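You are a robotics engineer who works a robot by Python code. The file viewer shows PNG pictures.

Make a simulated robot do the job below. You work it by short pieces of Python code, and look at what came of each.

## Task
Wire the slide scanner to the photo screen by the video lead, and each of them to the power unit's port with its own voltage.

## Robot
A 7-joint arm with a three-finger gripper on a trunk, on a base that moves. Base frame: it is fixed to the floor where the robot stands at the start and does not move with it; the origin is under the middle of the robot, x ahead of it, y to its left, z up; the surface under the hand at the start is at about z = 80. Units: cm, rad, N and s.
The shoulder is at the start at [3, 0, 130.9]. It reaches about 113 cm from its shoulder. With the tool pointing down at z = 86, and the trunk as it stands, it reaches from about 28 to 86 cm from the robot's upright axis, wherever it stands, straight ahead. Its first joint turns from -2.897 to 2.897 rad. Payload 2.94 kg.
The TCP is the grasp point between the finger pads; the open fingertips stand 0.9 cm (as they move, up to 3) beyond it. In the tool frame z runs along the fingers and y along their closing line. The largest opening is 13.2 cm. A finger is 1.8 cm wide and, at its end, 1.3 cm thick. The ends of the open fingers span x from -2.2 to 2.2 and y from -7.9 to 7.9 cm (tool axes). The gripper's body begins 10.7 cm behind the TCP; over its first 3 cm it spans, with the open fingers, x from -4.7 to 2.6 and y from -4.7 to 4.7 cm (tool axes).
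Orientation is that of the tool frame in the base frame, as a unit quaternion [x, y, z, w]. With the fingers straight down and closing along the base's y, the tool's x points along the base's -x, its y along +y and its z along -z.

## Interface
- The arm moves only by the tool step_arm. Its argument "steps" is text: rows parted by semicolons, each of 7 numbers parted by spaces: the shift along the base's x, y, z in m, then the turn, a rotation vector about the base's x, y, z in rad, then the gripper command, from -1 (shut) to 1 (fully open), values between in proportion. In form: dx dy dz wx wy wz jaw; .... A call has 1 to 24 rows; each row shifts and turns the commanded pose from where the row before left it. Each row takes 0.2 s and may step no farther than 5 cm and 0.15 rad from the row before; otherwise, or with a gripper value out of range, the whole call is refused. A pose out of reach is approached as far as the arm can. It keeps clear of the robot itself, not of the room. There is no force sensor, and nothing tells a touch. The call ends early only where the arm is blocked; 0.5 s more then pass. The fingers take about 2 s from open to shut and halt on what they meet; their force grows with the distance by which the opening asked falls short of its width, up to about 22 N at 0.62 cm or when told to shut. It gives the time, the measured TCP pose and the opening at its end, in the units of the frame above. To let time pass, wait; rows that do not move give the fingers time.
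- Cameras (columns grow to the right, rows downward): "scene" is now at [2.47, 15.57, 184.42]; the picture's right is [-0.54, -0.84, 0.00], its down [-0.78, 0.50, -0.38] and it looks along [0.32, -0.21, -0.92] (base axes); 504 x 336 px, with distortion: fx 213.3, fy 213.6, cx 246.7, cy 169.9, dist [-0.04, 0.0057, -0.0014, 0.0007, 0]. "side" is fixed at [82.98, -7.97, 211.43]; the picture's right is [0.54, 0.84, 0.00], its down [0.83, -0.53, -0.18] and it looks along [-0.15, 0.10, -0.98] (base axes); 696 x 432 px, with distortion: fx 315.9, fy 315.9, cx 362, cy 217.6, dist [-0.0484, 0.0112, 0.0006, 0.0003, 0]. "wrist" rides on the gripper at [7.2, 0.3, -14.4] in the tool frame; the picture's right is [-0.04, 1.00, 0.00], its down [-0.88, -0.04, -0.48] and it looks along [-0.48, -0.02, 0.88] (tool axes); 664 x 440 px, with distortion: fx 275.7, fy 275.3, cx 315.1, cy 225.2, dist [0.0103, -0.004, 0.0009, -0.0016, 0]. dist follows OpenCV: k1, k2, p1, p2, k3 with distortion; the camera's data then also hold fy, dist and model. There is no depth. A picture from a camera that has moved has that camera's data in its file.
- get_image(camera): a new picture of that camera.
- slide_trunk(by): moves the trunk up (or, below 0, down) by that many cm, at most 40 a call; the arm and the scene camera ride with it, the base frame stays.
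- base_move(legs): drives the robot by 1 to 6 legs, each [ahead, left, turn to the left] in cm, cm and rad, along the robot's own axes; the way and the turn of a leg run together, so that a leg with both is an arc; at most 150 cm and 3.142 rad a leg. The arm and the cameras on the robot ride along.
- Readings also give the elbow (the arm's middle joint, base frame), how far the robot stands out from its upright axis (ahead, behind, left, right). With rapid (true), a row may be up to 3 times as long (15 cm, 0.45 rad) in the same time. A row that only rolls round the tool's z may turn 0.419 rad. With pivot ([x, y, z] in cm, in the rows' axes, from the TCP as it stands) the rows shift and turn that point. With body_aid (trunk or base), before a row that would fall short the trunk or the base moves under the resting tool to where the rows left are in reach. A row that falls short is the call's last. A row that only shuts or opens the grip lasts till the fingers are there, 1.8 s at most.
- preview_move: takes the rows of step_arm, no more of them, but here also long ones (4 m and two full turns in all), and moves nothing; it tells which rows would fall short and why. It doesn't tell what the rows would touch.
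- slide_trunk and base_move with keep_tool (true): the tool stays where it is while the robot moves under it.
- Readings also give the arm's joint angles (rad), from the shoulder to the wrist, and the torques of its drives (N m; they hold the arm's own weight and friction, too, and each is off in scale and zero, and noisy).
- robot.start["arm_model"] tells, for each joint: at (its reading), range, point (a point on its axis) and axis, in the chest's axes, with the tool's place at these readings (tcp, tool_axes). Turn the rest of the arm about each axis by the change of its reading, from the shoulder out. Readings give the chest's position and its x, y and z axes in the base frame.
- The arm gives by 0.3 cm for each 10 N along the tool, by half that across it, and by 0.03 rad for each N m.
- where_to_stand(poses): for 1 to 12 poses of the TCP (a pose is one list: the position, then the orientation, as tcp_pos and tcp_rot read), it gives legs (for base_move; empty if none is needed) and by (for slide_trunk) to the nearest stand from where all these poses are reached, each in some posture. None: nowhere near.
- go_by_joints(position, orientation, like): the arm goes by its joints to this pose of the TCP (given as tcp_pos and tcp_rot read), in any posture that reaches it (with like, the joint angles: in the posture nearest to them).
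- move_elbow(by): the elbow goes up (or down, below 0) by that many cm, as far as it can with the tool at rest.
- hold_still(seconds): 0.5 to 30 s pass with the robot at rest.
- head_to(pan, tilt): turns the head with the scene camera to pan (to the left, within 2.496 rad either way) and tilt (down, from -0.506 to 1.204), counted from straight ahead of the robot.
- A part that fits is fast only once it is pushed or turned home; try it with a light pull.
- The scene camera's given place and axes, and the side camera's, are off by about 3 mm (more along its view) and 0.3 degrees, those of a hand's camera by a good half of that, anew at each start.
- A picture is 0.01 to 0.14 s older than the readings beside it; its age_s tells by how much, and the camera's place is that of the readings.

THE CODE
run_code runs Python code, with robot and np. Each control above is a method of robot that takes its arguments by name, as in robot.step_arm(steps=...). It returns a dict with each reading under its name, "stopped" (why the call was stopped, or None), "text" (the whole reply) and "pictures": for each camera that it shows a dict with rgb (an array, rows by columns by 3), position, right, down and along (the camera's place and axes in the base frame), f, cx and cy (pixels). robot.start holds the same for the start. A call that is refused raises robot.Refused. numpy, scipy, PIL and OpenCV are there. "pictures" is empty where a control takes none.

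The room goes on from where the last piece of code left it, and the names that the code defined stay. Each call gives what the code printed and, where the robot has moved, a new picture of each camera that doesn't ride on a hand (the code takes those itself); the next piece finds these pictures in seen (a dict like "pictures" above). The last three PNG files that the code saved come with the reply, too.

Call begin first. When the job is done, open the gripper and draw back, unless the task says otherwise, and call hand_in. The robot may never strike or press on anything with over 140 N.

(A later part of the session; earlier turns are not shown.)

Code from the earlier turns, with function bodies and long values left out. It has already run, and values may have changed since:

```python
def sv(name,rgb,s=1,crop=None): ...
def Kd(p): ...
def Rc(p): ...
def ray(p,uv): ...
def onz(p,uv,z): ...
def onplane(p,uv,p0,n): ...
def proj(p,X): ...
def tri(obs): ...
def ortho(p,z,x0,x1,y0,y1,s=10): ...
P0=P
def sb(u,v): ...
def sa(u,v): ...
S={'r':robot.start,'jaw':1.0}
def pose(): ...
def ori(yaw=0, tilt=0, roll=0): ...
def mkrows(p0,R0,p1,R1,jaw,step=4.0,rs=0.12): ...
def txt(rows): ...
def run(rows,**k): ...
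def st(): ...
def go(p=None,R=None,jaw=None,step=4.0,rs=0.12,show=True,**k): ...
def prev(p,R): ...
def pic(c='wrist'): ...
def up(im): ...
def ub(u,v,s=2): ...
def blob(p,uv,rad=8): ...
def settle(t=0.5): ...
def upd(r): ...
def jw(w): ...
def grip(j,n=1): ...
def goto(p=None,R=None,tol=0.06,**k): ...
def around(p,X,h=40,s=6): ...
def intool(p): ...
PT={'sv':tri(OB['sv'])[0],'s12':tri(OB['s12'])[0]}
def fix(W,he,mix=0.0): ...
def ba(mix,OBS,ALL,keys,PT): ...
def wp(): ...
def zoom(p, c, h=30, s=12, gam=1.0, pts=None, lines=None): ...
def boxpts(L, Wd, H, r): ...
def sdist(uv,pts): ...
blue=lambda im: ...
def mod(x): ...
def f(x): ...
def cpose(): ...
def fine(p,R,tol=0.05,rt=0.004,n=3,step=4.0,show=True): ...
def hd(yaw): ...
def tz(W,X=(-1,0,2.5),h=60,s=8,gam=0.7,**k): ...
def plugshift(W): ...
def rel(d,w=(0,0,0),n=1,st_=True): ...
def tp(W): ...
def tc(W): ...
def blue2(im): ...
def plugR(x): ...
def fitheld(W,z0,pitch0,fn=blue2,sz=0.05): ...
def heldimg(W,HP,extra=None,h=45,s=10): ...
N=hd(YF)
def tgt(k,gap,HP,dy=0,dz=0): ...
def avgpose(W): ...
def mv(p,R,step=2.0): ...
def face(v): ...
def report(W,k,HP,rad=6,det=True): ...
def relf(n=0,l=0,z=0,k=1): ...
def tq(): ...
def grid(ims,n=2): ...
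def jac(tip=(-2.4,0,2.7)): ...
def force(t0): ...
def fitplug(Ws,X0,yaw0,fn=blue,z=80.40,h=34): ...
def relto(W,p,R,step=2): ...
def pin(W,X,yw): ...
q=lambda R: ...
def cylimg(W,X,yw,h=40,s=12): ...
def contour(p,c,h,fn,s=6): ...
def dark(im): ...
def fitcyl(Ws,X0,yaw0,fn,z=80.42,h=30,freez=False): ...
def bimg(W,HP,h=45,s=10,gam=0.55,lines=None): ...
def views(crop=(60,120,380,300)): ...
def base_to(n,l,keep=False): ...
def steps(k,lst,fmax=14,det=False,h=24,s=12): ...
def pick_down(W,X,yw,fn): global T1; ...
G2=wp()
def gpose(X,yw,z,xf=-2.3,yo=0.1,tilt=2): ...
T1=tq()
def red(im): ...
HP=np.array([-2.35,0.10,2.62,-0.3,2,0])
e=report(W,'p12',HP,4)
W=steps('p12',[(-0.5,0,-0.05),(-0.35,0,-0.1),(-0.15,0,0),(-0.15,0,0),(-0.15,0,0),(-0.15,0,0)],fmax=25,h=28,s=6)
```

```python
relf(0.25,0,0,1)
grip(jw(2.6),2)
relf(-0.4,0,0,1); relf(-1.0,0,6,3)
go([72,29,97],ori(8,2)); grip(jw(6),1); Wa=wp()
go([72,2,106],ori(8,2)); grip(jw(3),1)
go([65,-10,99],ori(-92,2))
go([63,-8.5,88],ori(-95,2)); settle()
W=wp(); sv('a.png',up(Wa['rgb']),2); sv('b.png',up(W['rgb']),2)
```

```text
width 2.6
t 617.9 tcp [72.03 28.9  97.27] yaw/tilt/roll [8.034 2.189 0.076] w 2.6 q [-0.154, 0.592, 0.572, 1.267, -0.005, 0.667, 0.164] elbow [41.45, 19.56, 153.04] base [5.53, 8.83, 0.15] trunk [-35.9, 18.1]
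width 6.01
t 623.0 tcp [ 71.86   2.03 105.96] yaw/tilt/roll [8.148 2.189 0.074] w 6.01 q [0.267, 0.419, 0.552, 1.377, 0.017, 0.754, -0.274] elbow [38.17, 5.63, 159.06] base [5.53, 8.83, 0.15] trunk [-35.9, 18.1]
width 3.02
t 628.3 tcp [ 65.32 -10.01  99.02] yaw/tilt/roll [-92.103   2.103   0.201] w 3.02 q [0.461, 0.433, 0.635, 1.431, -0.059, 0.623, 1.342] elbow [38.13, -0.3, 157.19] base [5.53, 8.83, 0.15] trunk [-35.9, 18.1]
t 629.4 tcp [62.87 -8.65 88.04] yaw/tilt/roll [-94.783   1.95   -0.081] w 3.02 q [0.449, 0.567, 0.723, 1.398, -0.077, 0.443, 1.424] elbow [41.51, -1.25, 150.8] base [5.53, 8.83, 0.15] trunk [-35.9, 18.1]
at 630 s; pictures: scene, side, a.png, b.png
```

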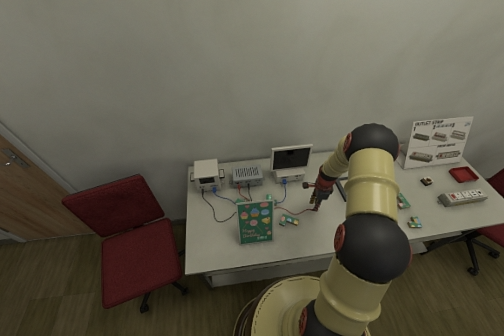

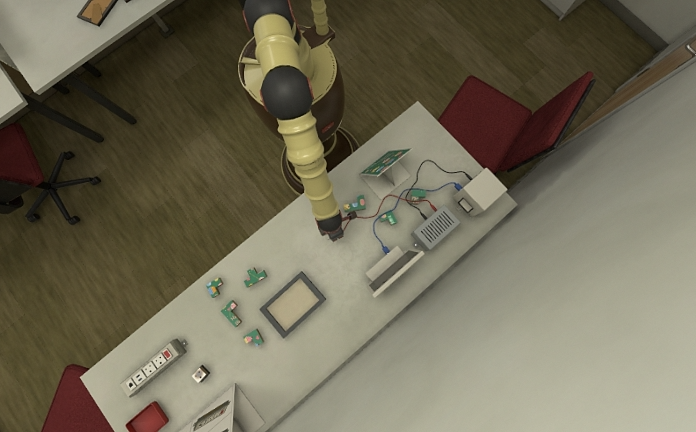

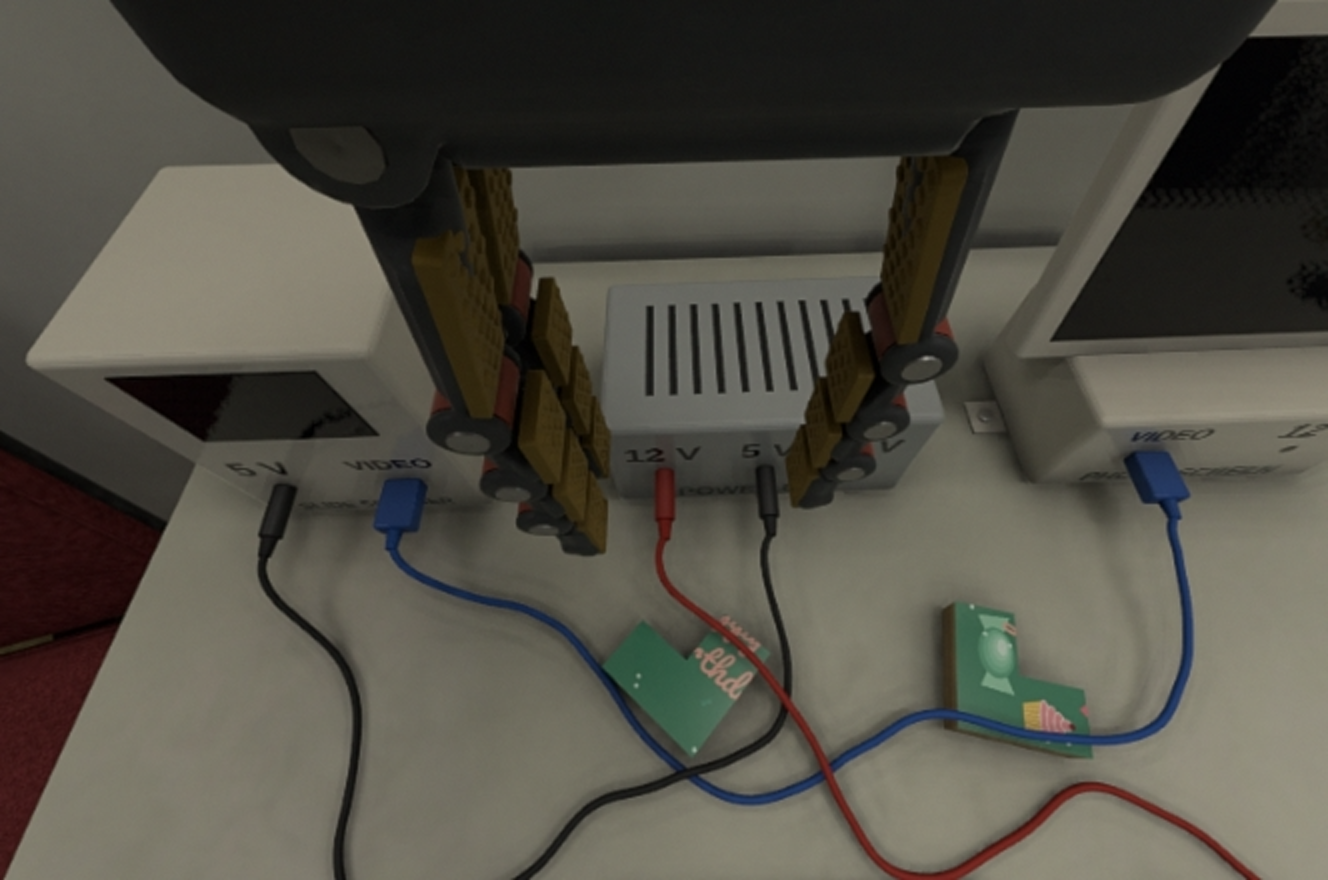

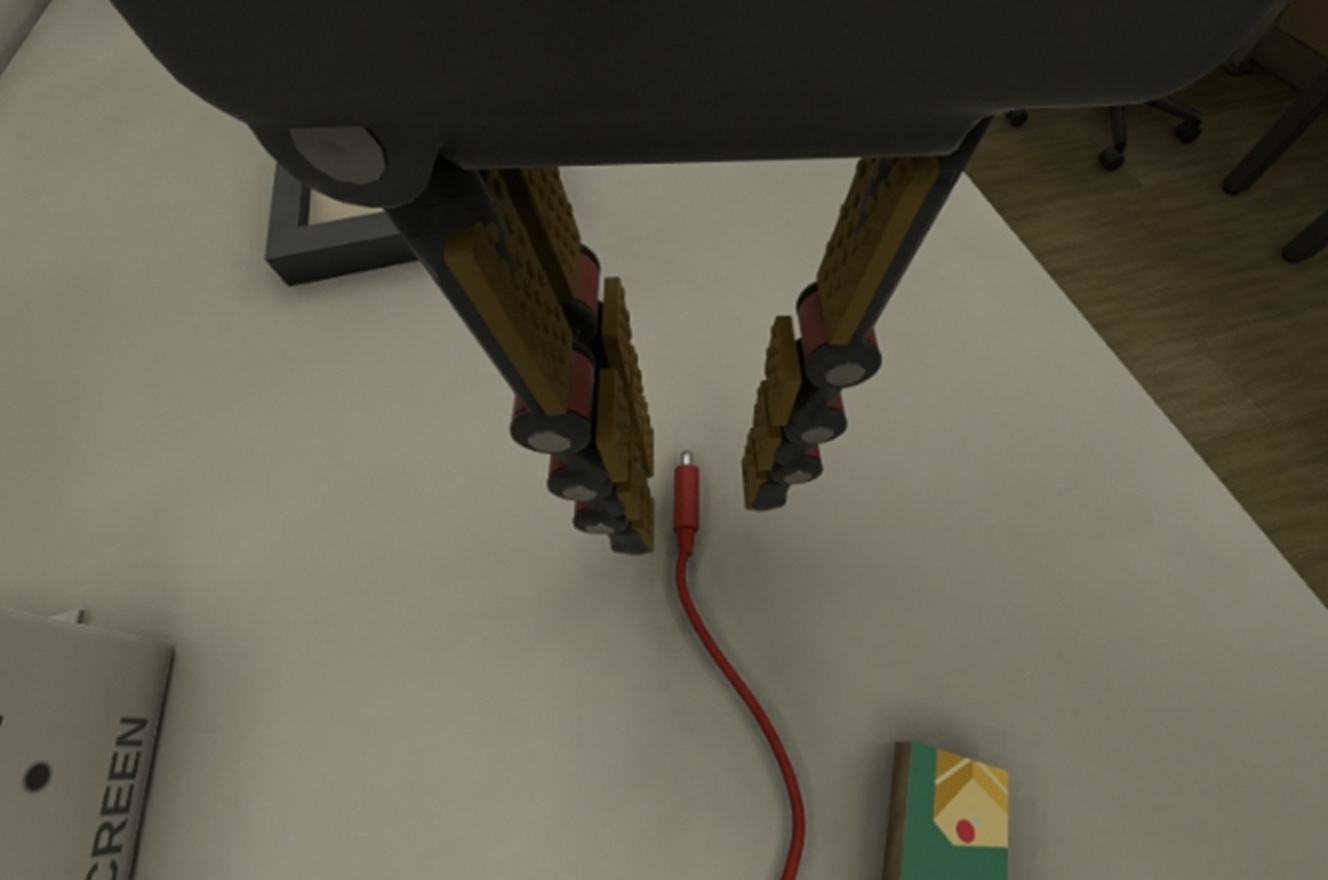

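```python
ROLL=0
X0=onz(W,ub(686,468),80.42); X1=onz(W,ub(686,528),80.42); yw=np.degrees(np.arctan2(*(X0-X1)[1::-1]))
W,X,yw=pick_down(W,X0,yw,red)
```

```text
[ 63.067 -11.604  80.42 ] -97.36163059336951 0.07323068066202088
width 2.24
plug in tool [-2.61   0.053  4.107] dyaw -0.2652127203658097 z 84.44714905210517
plug in tool [-2.4    0.143  2.907] dyaw 0.17987268334130135 z 83.21579612754161
[ 0.252 -0.246 -0.519]
plug in tool [-2.376  0.054  2.661] dyaw 0.061191082497146 z 82.95007259938201
[ 0.95   0.538 -2.235] 0.07440481915660238
at 636 s; pictures: scene, side, a.png
```

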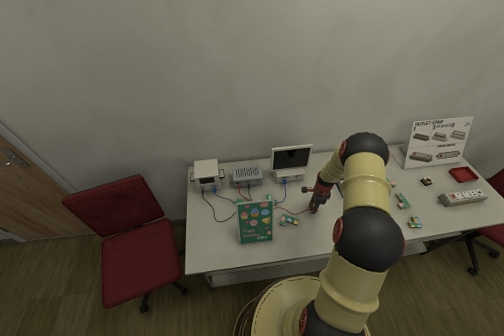

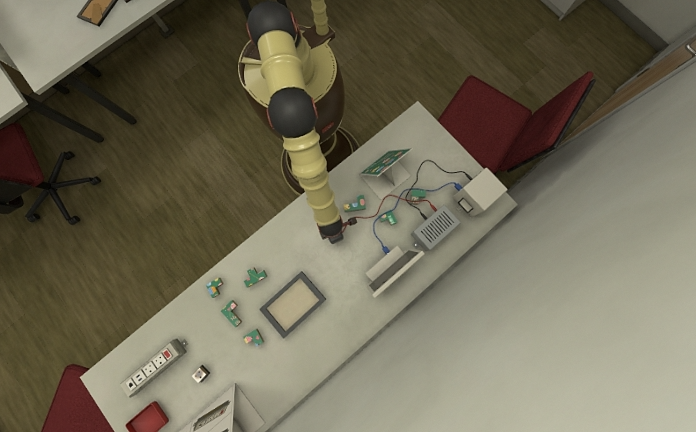

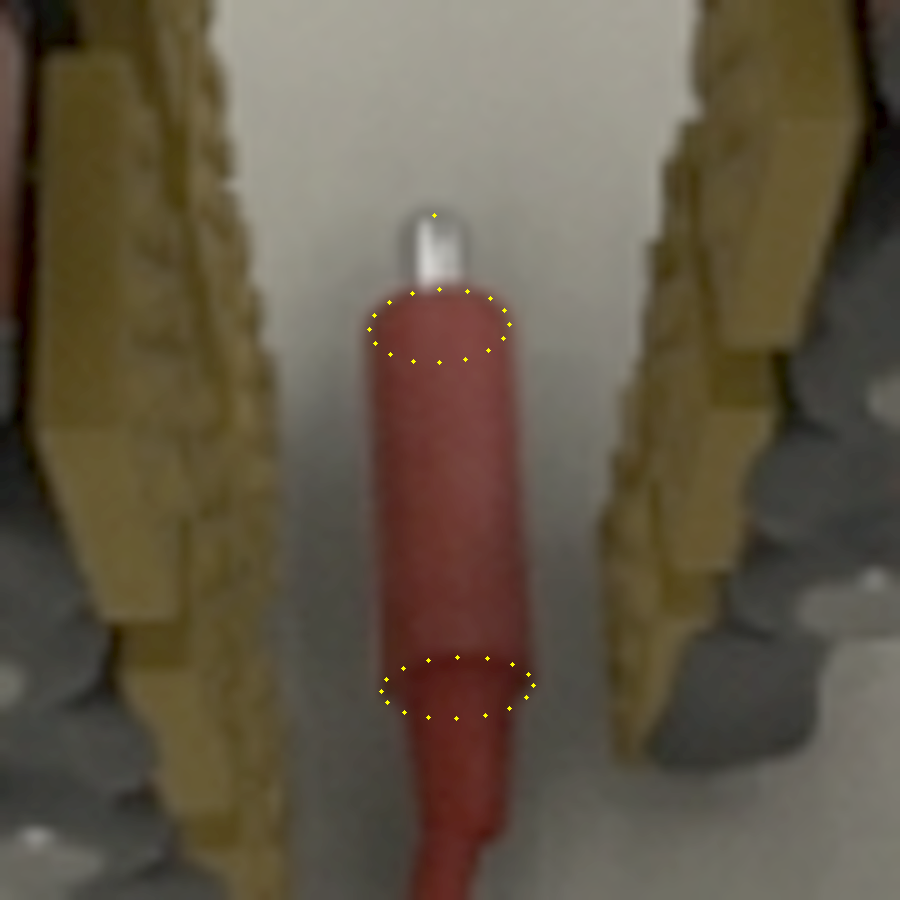

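```python
rel([0,0,-0.08])
grip(jw(1.5),1); grip(-1,2); G1=wp(); print(avgpose(G1)[0],force(T1))
rel([0,0,3],n=2); G4=wp(); print(S['r']['gripper_width'])
HP=np.array([-2.40,0.10,2.52,-0.3,2,0])
go([66,-8.5,93],ori(-55,2),step=1.0,rs=0.08)
go([72,-5.5,92],ori(-5,2),step=1.0,rs=0.08); settle()
a,b=views((170,100,470,280)); W=wp()
sv('a.png',np.hstack([bimg(G2,HP,36),bimg(G4,HP,36)])); sv('c.png',up(W['rgb']),2)
```

```text
width 1.4
width 1.06
[63.338 -9.306 82.897] [ 0.118 -0.214 -1.485]
1.06
t 644.2 tcp [66.1  -8.73 92.99] yaw/tilt/roll [-55.023   1.842   0.184] w 1.06 q [0.442, 0.536, 0.66, 1.389, -0.035, 0.525, 0.698] elbow [40.65, -0.6, 152.84] base [5.53, 8.83, 0.15] trunk [-35.9, 18.1]
t 646.9 tcp [72.07 -5.41 92.01] yaw/tilt/roll [-4.81   2.399  0.216] w 1.06 q [0.379, 0.649, 0.604, 1.264, 0.019, 0.576, -0.166] elbow [43.7, 0.74, 150.54] base [5.53, 8.83, 0.15] trunk [-35.9, 18.1]
at 647 s; pictures: scene, side, b.png, a.png, c.png
```

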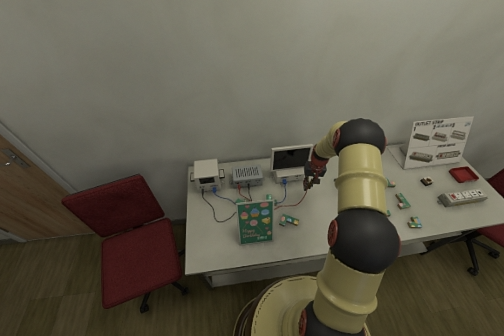

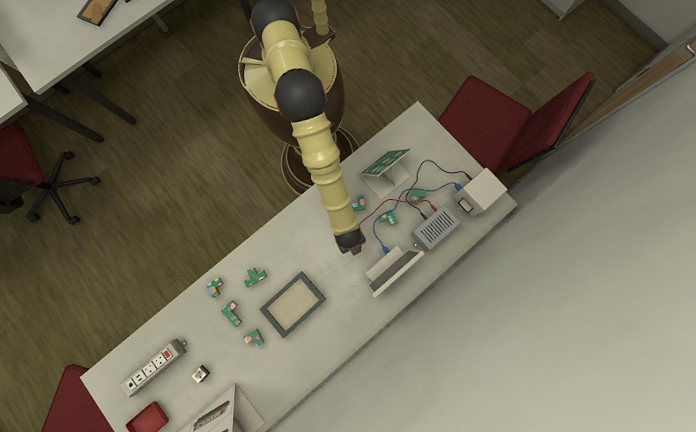

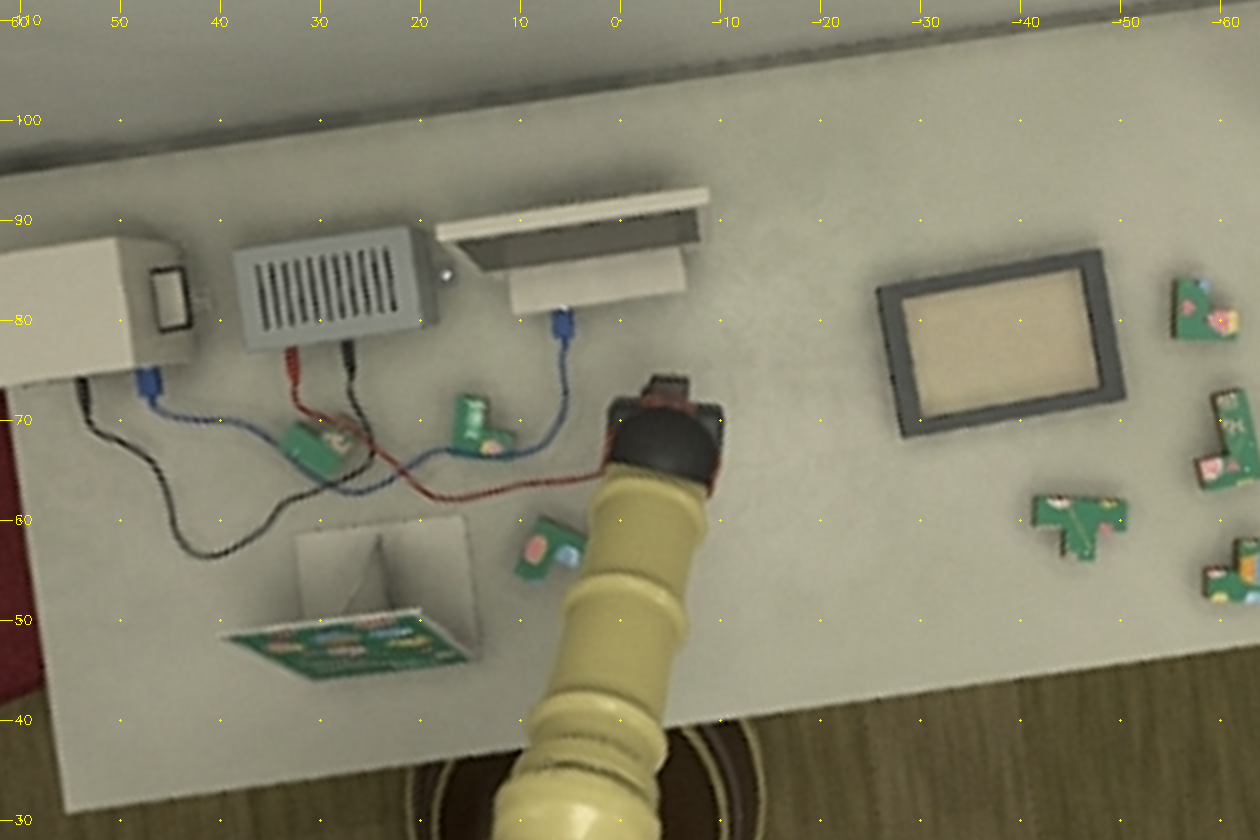

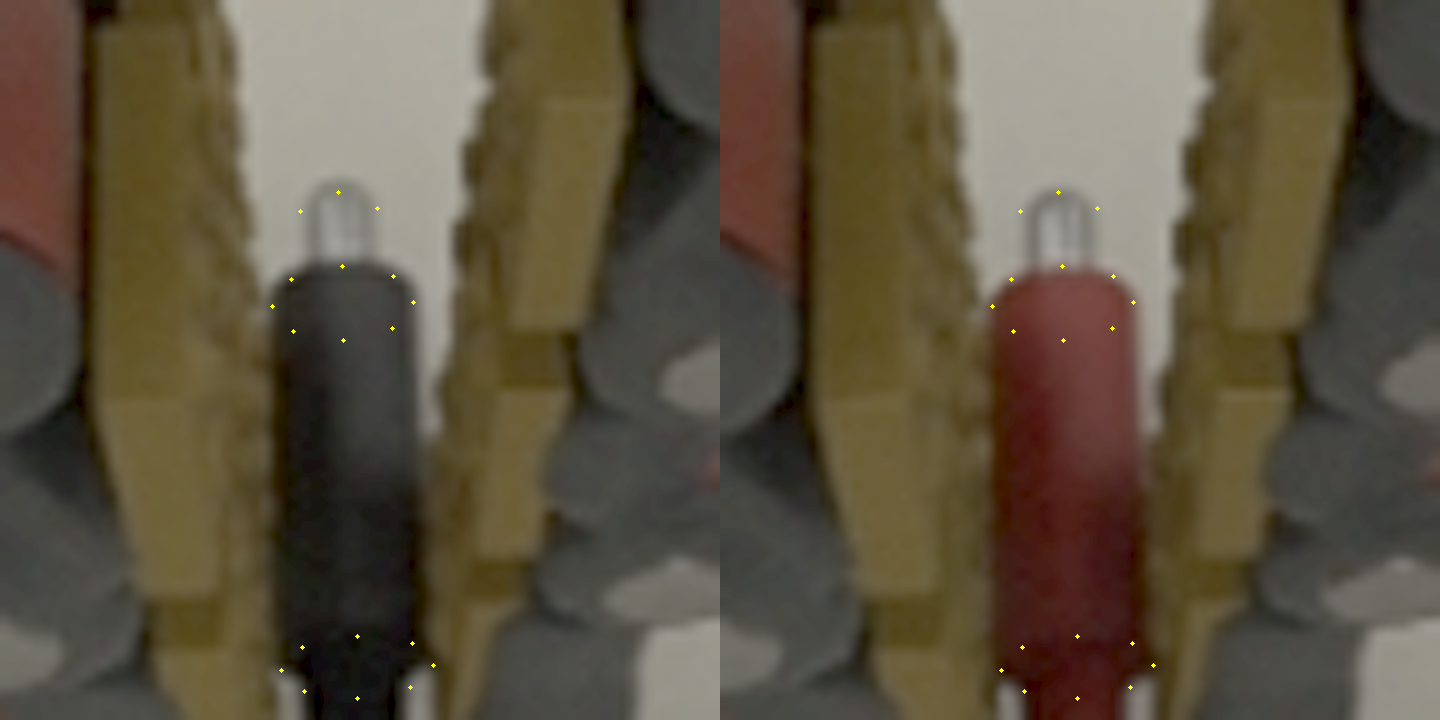

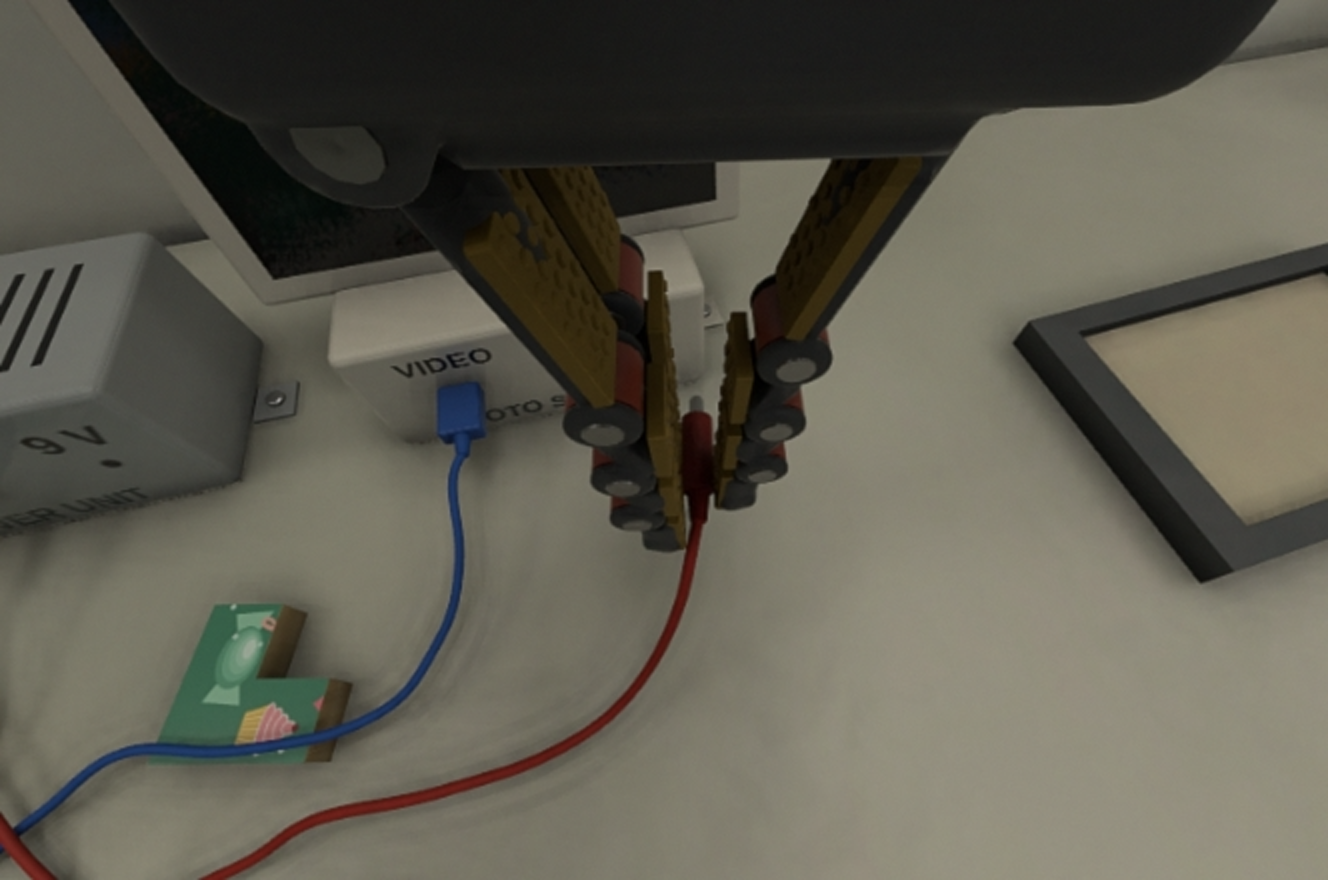

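```python
HP[0]=-2.38; HP[1]=0.09
p,R=tgt('s12',4.5,HP,dz=-0.25); W=mv(p,R,1.0)
p,R=tgt('s12',2.6,HP,dz=-0.25); W=mv(p,R,1.0); e=report(W,'s12',HP,5)
relf(0.7,-e[1],float(np.clip(-0.25-e[2],-0.1,0.1)),2); W=wp(); e=report(W,'s12',HP,4); T0=tq()
sv('a.png',np.hstack([bimg(G4,HP,45,8),bimg(W,HP,45,8)])); sv('c.png',up(W['rgb']),2)
```

```text
body front rel port (n,l,z) by readings [-2.617 -0.062 -0.2  ]  ang(yaw,pitch,roll) [ 0.242  0.23  -0.161]
   by picture [-2.613  0.021 -0.198] px off [-1.116 -0.023] area 40.7
body front rel port (n,l,z) by readings [-1.974  0.001 -0.366]  ang(yaw,pitch,roll) [ 0.286  0.174 -0.139]
   by picture [-1.924 -0.003 -0.329] px off [ 0.031 -0.865] area 43.4
at 652 s; pictures: scene, side, a.png, c.png
```

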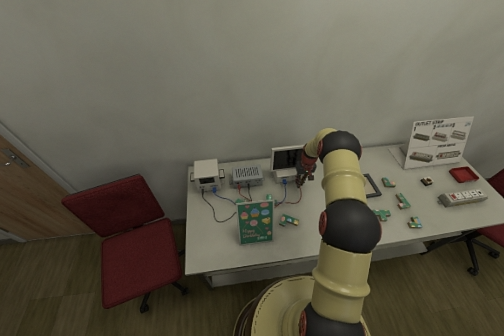

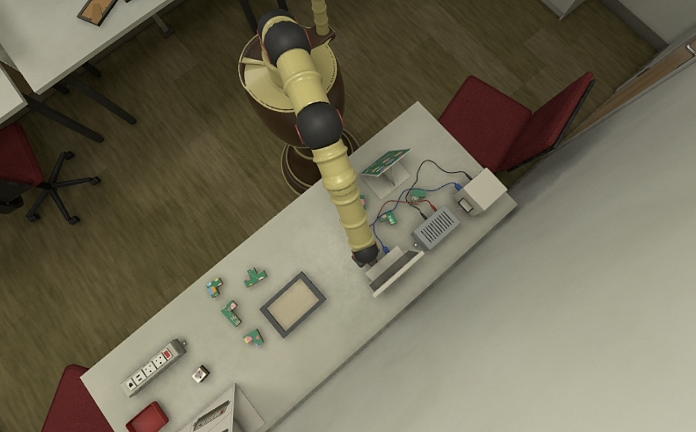

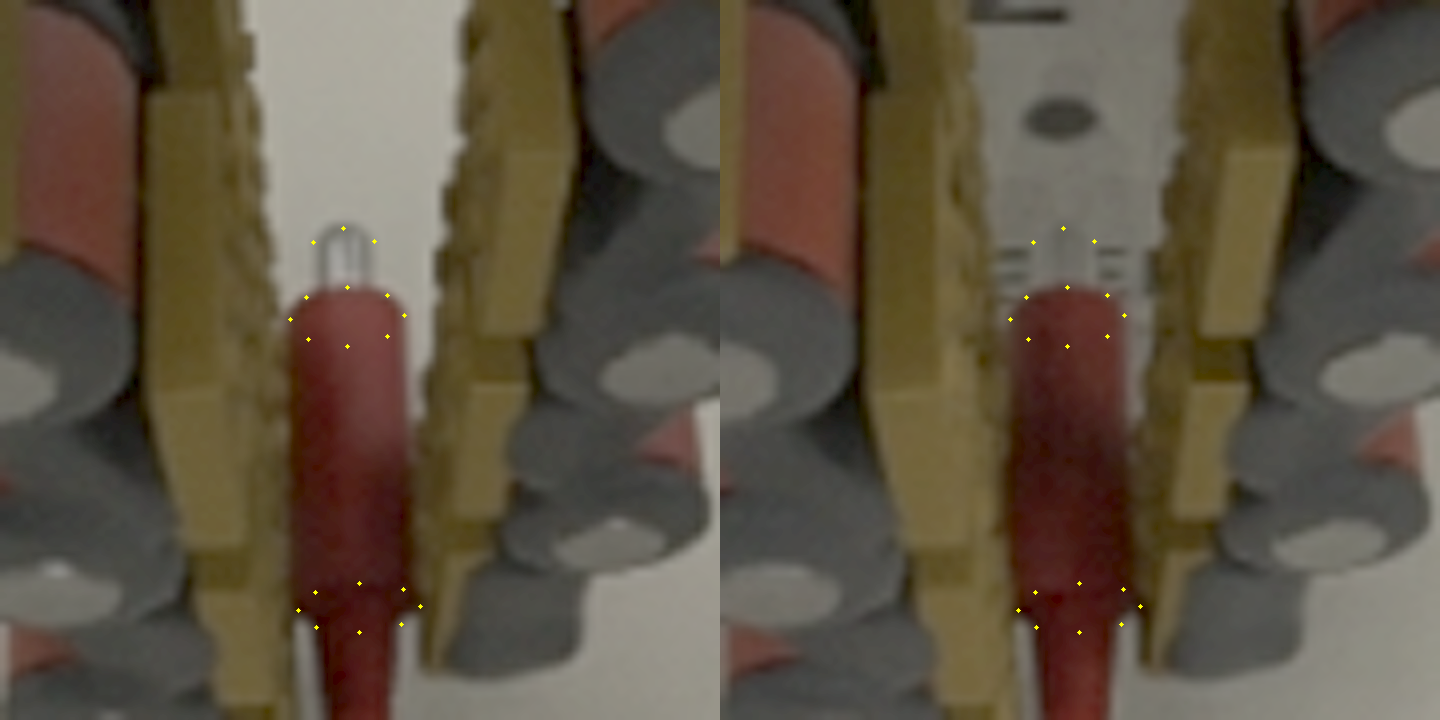

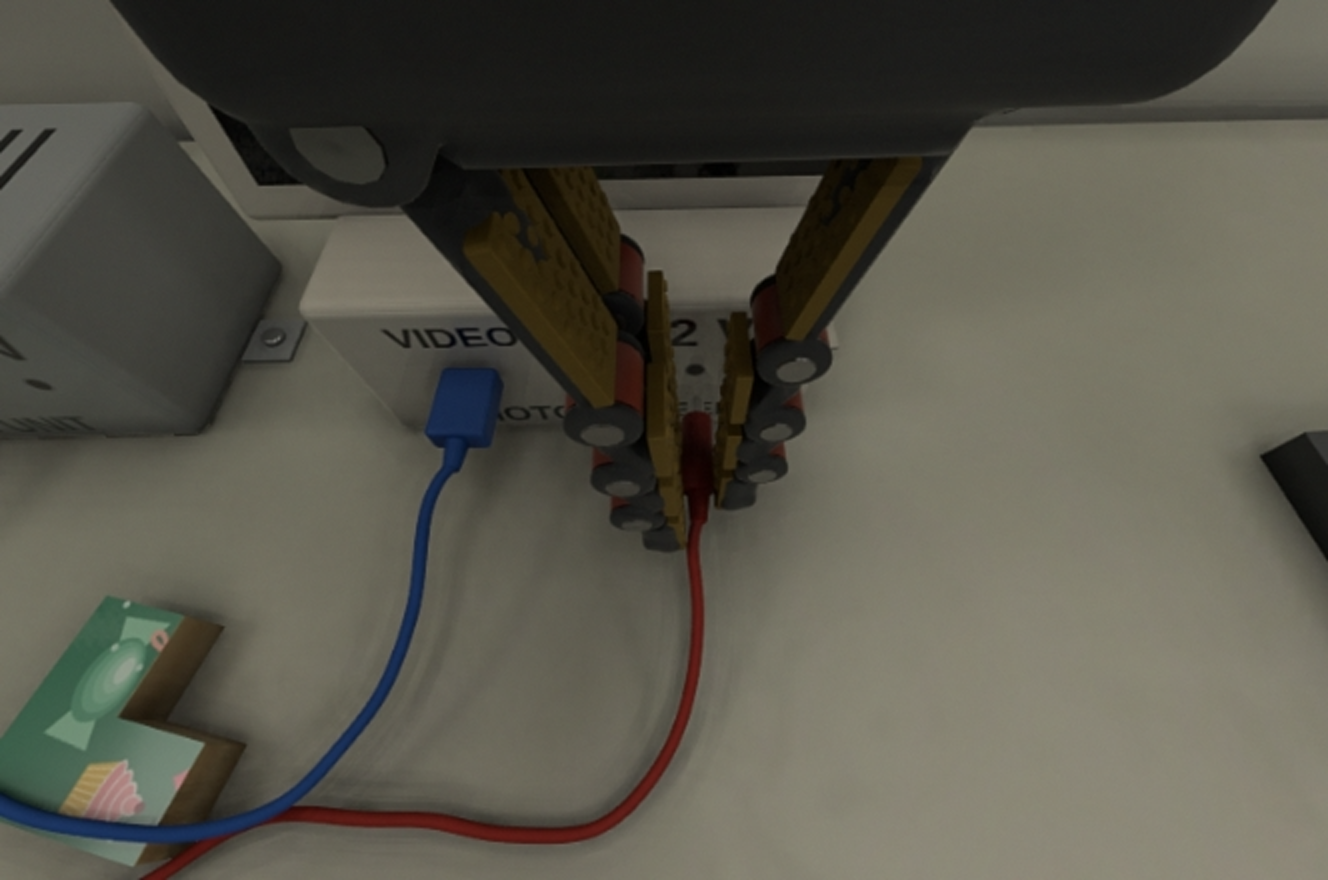

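```python
W=steps('s12',[(0.5,0,0.05),(0.3,0,0),(0.25,0,0),(0.25,0,0)],fmax=4)
```

```text
body front rel port (n,l,z) by readings [-1.262 -0.027 -0.248]  ang(yaw,pitch,roll) [ 0.28   0.216 -0.107]
   F [-0.032 -0.101  0.071] 1.06
body front rel port (n,l,z) by readings [-0.941  0.061 -0.249]  ang(yaw,pitch,roll) [ 0.234  0.164 -0.127]
   F [-0.224 -0.024  0.534] 1.06
body front rel port (n,l,z) by readings [-0.746 -0.022 -0.261]  ang(yaw,pitch,roll) [ 0.29   0.141 -0.144]
   F [ 0.13  -0.235  0.452] 1.06
body front rel port (n,l,z) by readings [-0.738 -0.069 -0.332]  ang(yaw,pitch,roll) [ 0.37   0.41  -0.093]
   F [ 4.462 -1.233 -0.874] 1.06
at 657 s; pictures: scene, side, a.png
```

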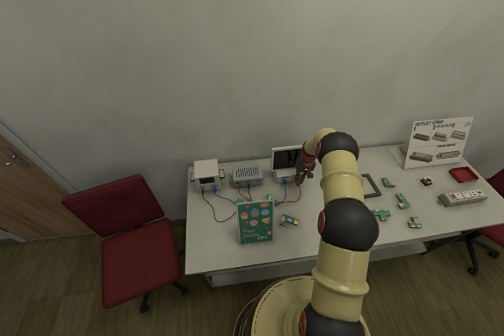

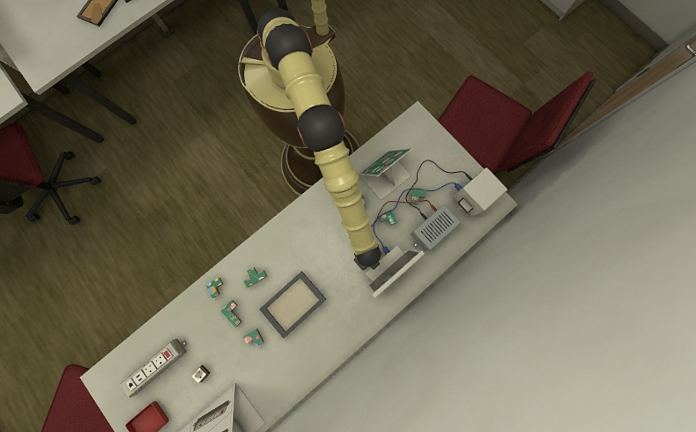

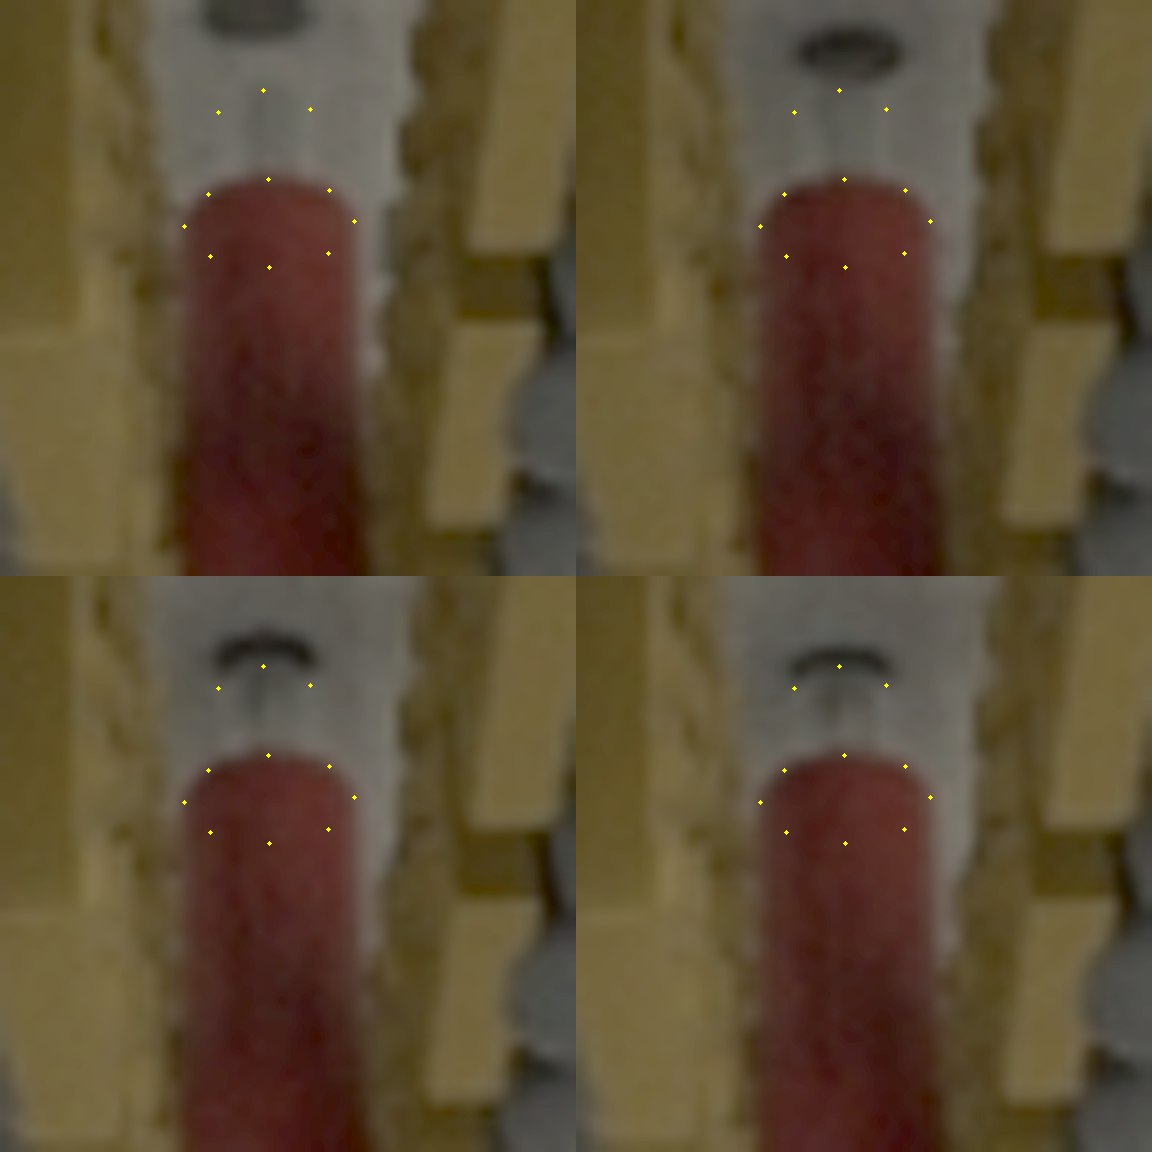

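```python
relf(-0.25,0,0); relf(0,0,0.12)
W=steps('s12',[(0.2,0,0),(0.2,0,0),(0.2,0,0)],fmax=6)
```

```text
body front rel port (n,l,z) by readings [-0.724  0.011 -0.213]  ang(yaw,pitch,roll) [ 0.342  0.45  -0.161]
   F [ 2.869 -0.961  2.927] 1.06
body front rel port (n,l,z) by readings [-0.465 -0.048 -0.237]  ang(yaw,pitch,roll) [ 0.325  0.634 -0.04 ]
   F [ 5.394 -0.86   2.247] 1.06
body front rel port (n,l,z) by readings [-0.43  -0.047 -0.244]  ang(yaw,pitch,roll) [ 0.315  0.618 -0.074]
   F [ 7.558 -0.935 -0.49 ] 1.06
at 663 s; pictures: scene, side, a.png
```

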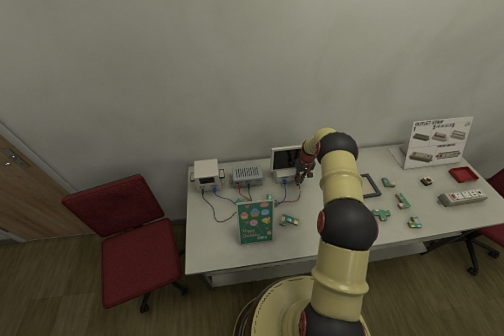

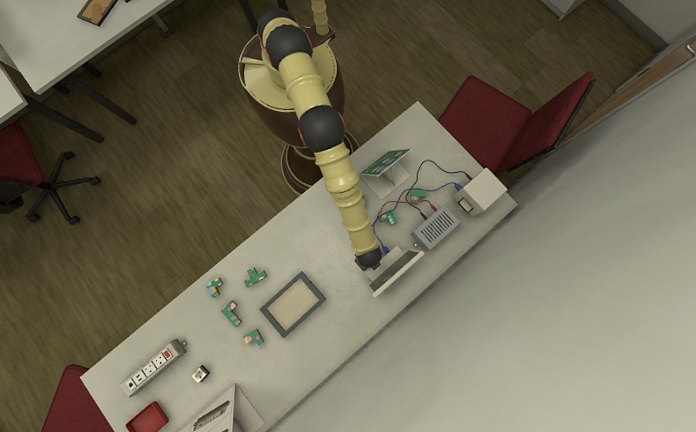

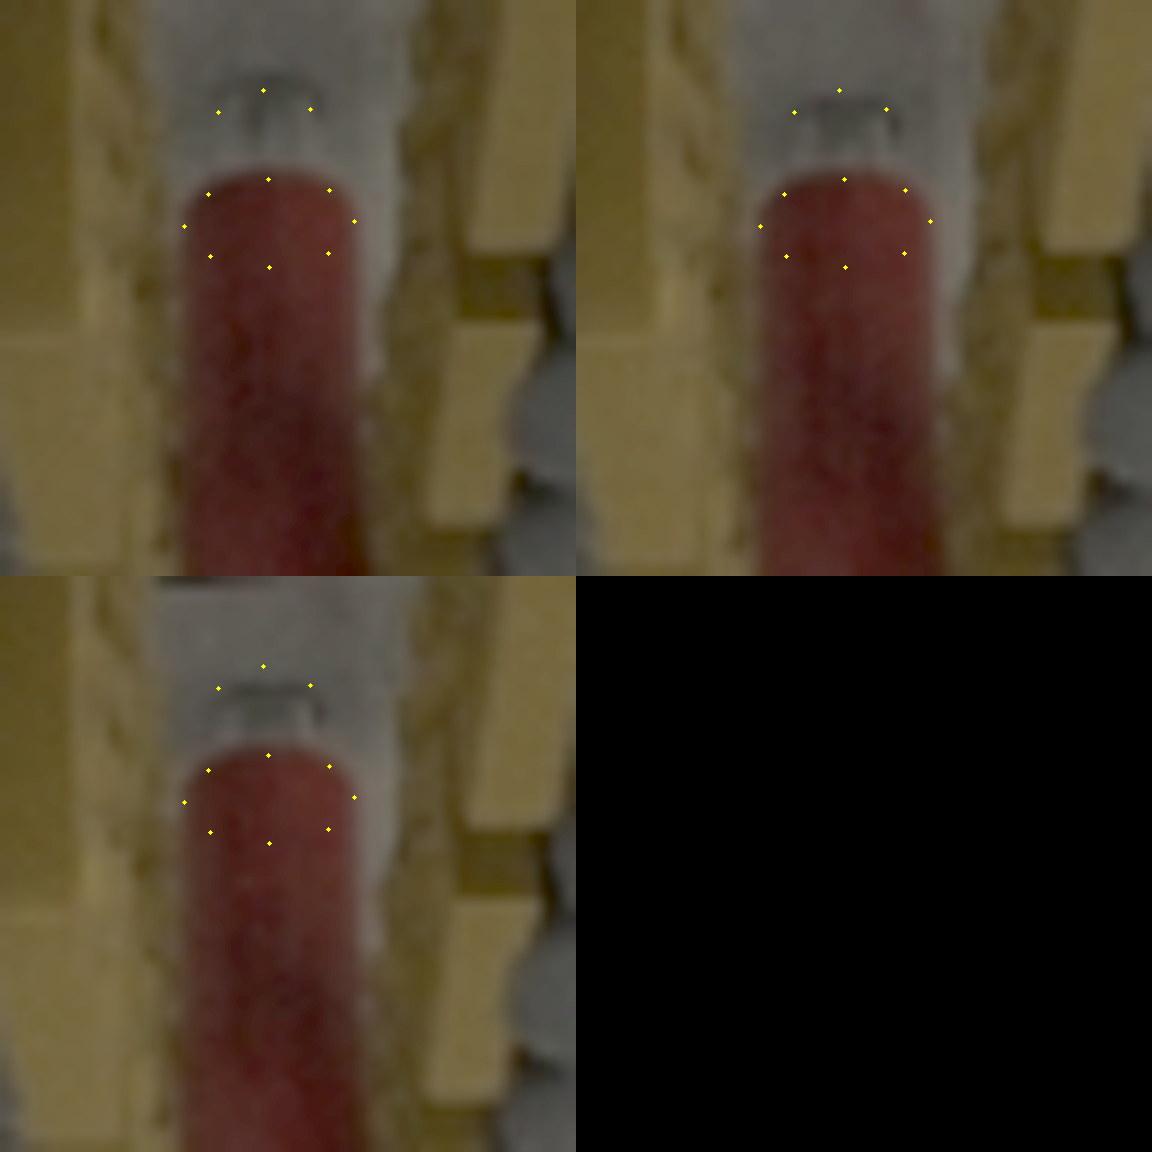

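```python
W=steps('s12',[(0.25,0,0)]*6,fmax=16,h=28,s=8)
```

```text
body front rel port (n,l,z) by readings [-0.377 -0.042 -0.208]  ang(yaw,pitch,roll) [ 0.302  0.805 -0.009]
   F [ 9.74  -0.798 -1.425] 1.06
body front rel port (n,l,z) by readings [ 0.053  0.021 -0.196]  ang(yaw,pitch,roll) [0.327 0.793 0.022]
   F [ 7.709 -1.284  1.294] 1.06
body front rel port (n,l,z) by readings [ 0.092  0.047 -0.229]  ang(yaw,pitch,roll) [ 0.369  1.011 -0.032]
   F [11.111 -1.359  0.986] 1.06
body front rel port (n,l,z) by readings [ 0.034  0.057 -0.223]  ang(yaw,pitch,roll) [0.366 1.239 0.002]
   F [14.64  -1.349 -0.209] 1.06
body front rel port (n,l,z) by readings [ 0.113 -0.008 -0.25 ]  ang(yaw,pitch,roll) [ 0.244  1.42  -0.029]
   F [19.054  0.03  -3.582] 1.06
at 668 s; pictures: scene, side, a.png
```

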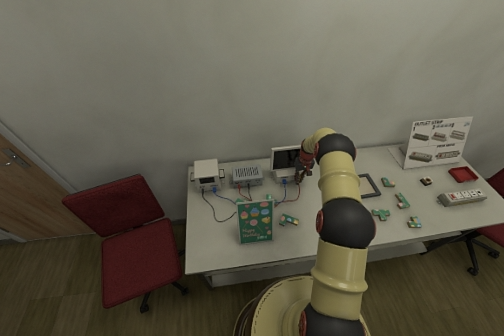

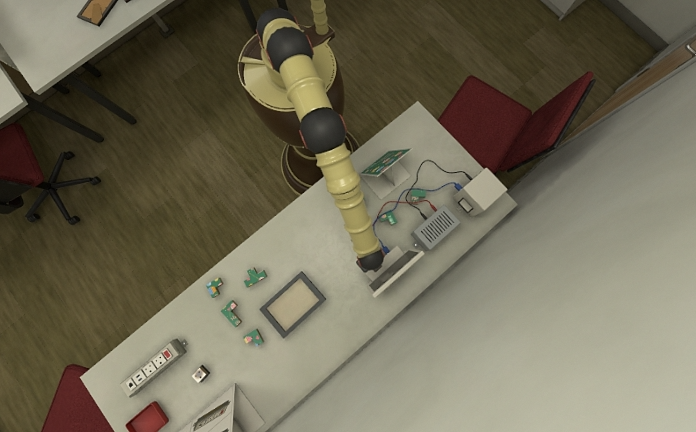

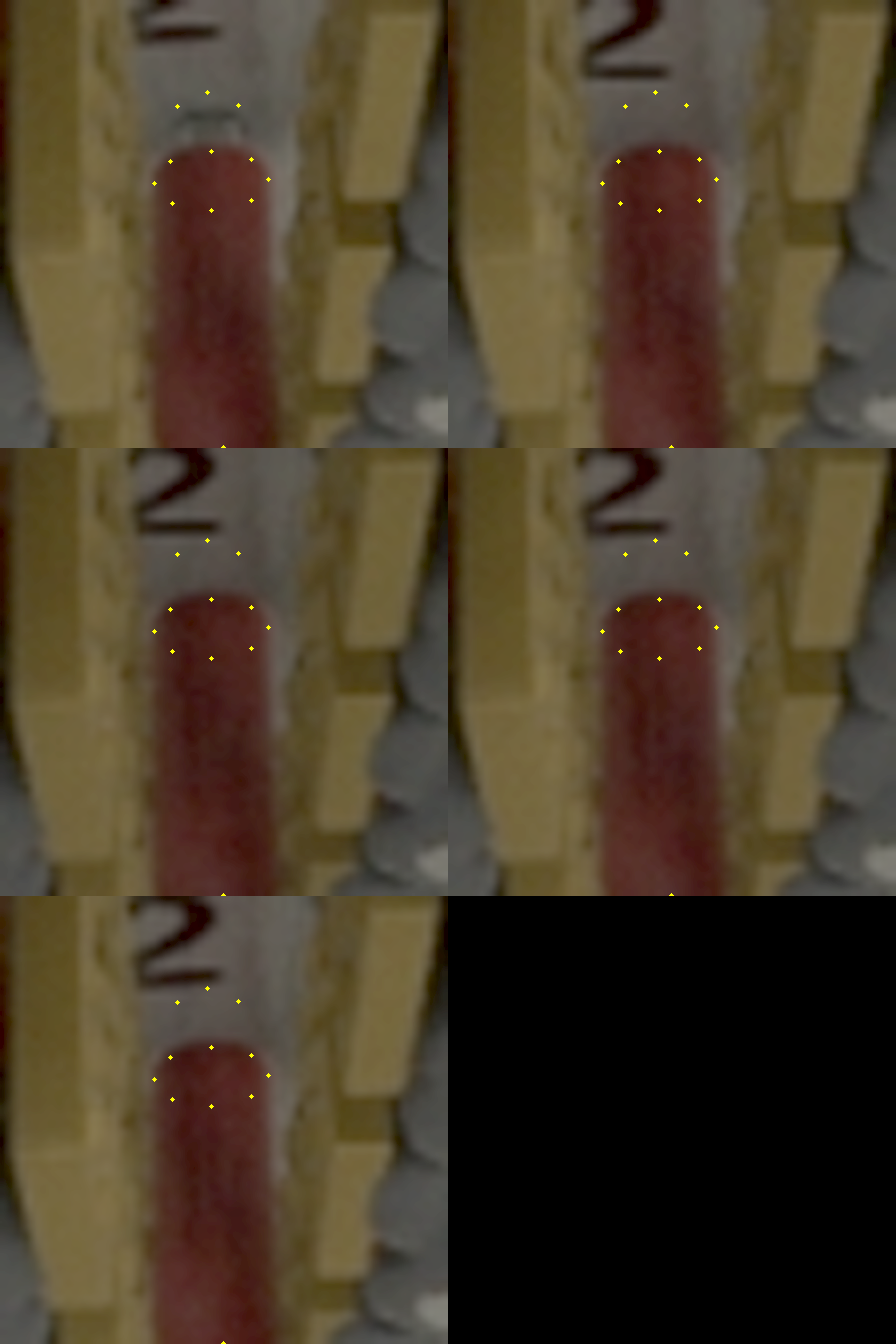

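```python
W=steps('s12',[(-0.55,0,-0.08),(-0.35,0,-0.1),(-0.15,0,0),(-0.15,0,0),(-0.15,0,0),(-0.15,0,0)],fmax=25,h=28,s=6)
```

```text
body front rel port (n,l,z) by readings [ 0.093 -0.005 -0.282]  ang(yaw,pitch,roll) [ 0.305  0.9   -0.127]
   F [10.613  0.595 -0.542] 1.06
body front rel port (n,l,z) by readings [ 0.079  0.077 -0.241]  ang(yaw,pitch,roll) [ 0.321  0.306 -0.15 ]
   F [ 3.561 -0.545 -1.038] 1.06
body front rel port (n,l,z) by readings [ 0.057 -0.019 -0.213]  ang(yaw,pitch,roll) [ 0.333 -0.006 -0.109]
   F [-2.892 -1.236  0.255] 1.06
at 672 s; pictures: scene, side, a.png
```

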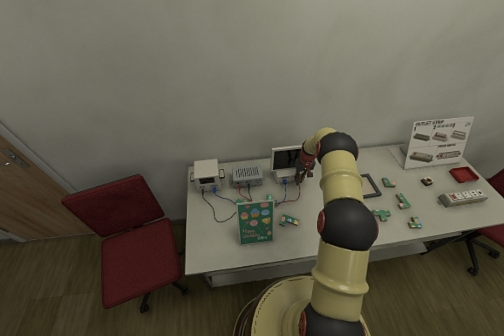

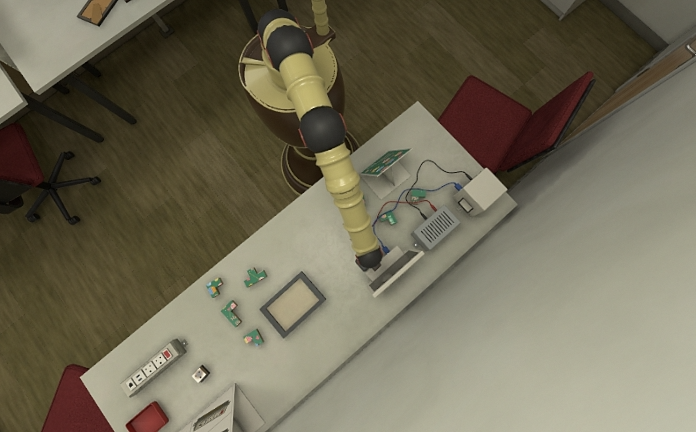

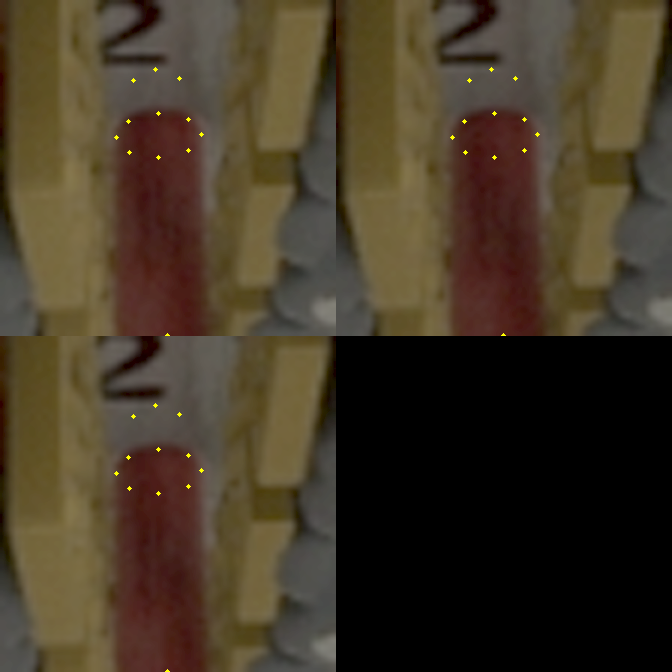

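```python
relf(0.2,0,0,1)
grip(jw(3.0),2)
relf(-0.4,0,0,1); relf(-1.5,0,6,3)
go([76,0,96],ori(8,0)); grip(1,1); settle(); F1=wp()
go([74,28,97],ori(8,0)); settle(); F2=wp()
go([68,47,100],ori(8,0)); settle(); F3=wp()
def pz(F,ks): return zoom(F,proj(F,np.mean([PT[k] for k in ks],0)-N*1.5)[0],60,6,0.7)[0][120:560]
sv('a.png',grid([pz(F1,['sv','s12']),pz(F2,['p12','p5']),pz(F3,['c5','cv'])]))
go([68,45,118],ori(8,0))
go([55,0,122],ori(8,0))
go([45,-25,120],ori(8,0)); settle(2)
b=pic('side'); sv('b.png',np.vstack([ortho(P0['side'],80,28,112,-95,66,8),ortho(b,80,28,112,-95,66,8)]))
```

```text
width 2.97
t 677.9 tcp [75.87  0.36 96.04] yaw/tilt/roll [ 7.91   0.335 -0.138] w 2.97 q [0.281, 0.675, 0.532, 1.196, 0.0, 0.73, -0.272] elbow [44.38, 4.24, 151.12] base [5.53, 8.83, 0.15] trunk [-35.9, 18.1]
width 13.11
t 684.2 tcp [73.84 27.89 97.44] yaw/tilt/roll [ 7.795  0.335 -0.138] w 13.11 q [-0.131, 0.653, 0.527, 1.208, -0.003, 0.744, 0.143] elbow [42.83, 19.13, 151.8] base [5.53, 8.83, 0.15] trunk [-35.9, 18.1]
t 686.5 tcp [68.2  47.   99.79] yaw/tilt/roll [ 8.261 -0.114  0.008] w 13.11 q [-0.415, 0.696, 0.473, 1.134, 0.002, 0.834, 0.417] elbow [39.29, 28.71, 151.22] base [5.53, 8.83, 0.15] trunk [-35.9, 18.1]
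t 689.4 tcp [ 67.82  45.23 117.98] yaw/tilt/roll [7.682 0.008 0.114] w 13.11 q [-0.396, 0.483, 0.377, 1.194, 0.003, 1.082, 0.405] elbow [34.18, 25.05, 160.96] base [5.53, 8.83, 0.15] trunk [-35.9, 18.1]
t 692.9 tcp [ 55.    -0.07 122.09] yaw/tilt/roll [ 8.375  0.098 -0.237] w 13.11 q [0.344, -0.084, 0.515, 1.775, -0.005, 0.929, -0.342] elbow [19.57, 7.08, 170.4] base [5.53, 8.83, 0.15] trunk [-35.9, 18.1]
t 694.9 tcp [ 45.   -24.95 119.85] yaw/tilt/roll [8.024 0.016 0.229] w 13.11 q [0.904, 0.0, 0.524, 1.712, 0.005, 0.906, -0.901] elbow [19.36, -0.83, 169.38] base [5.53, 8.83, 0.15] trunk [-35.9, 18.1]
at 697 s; pictures: scene, side, a.png, b.png
```

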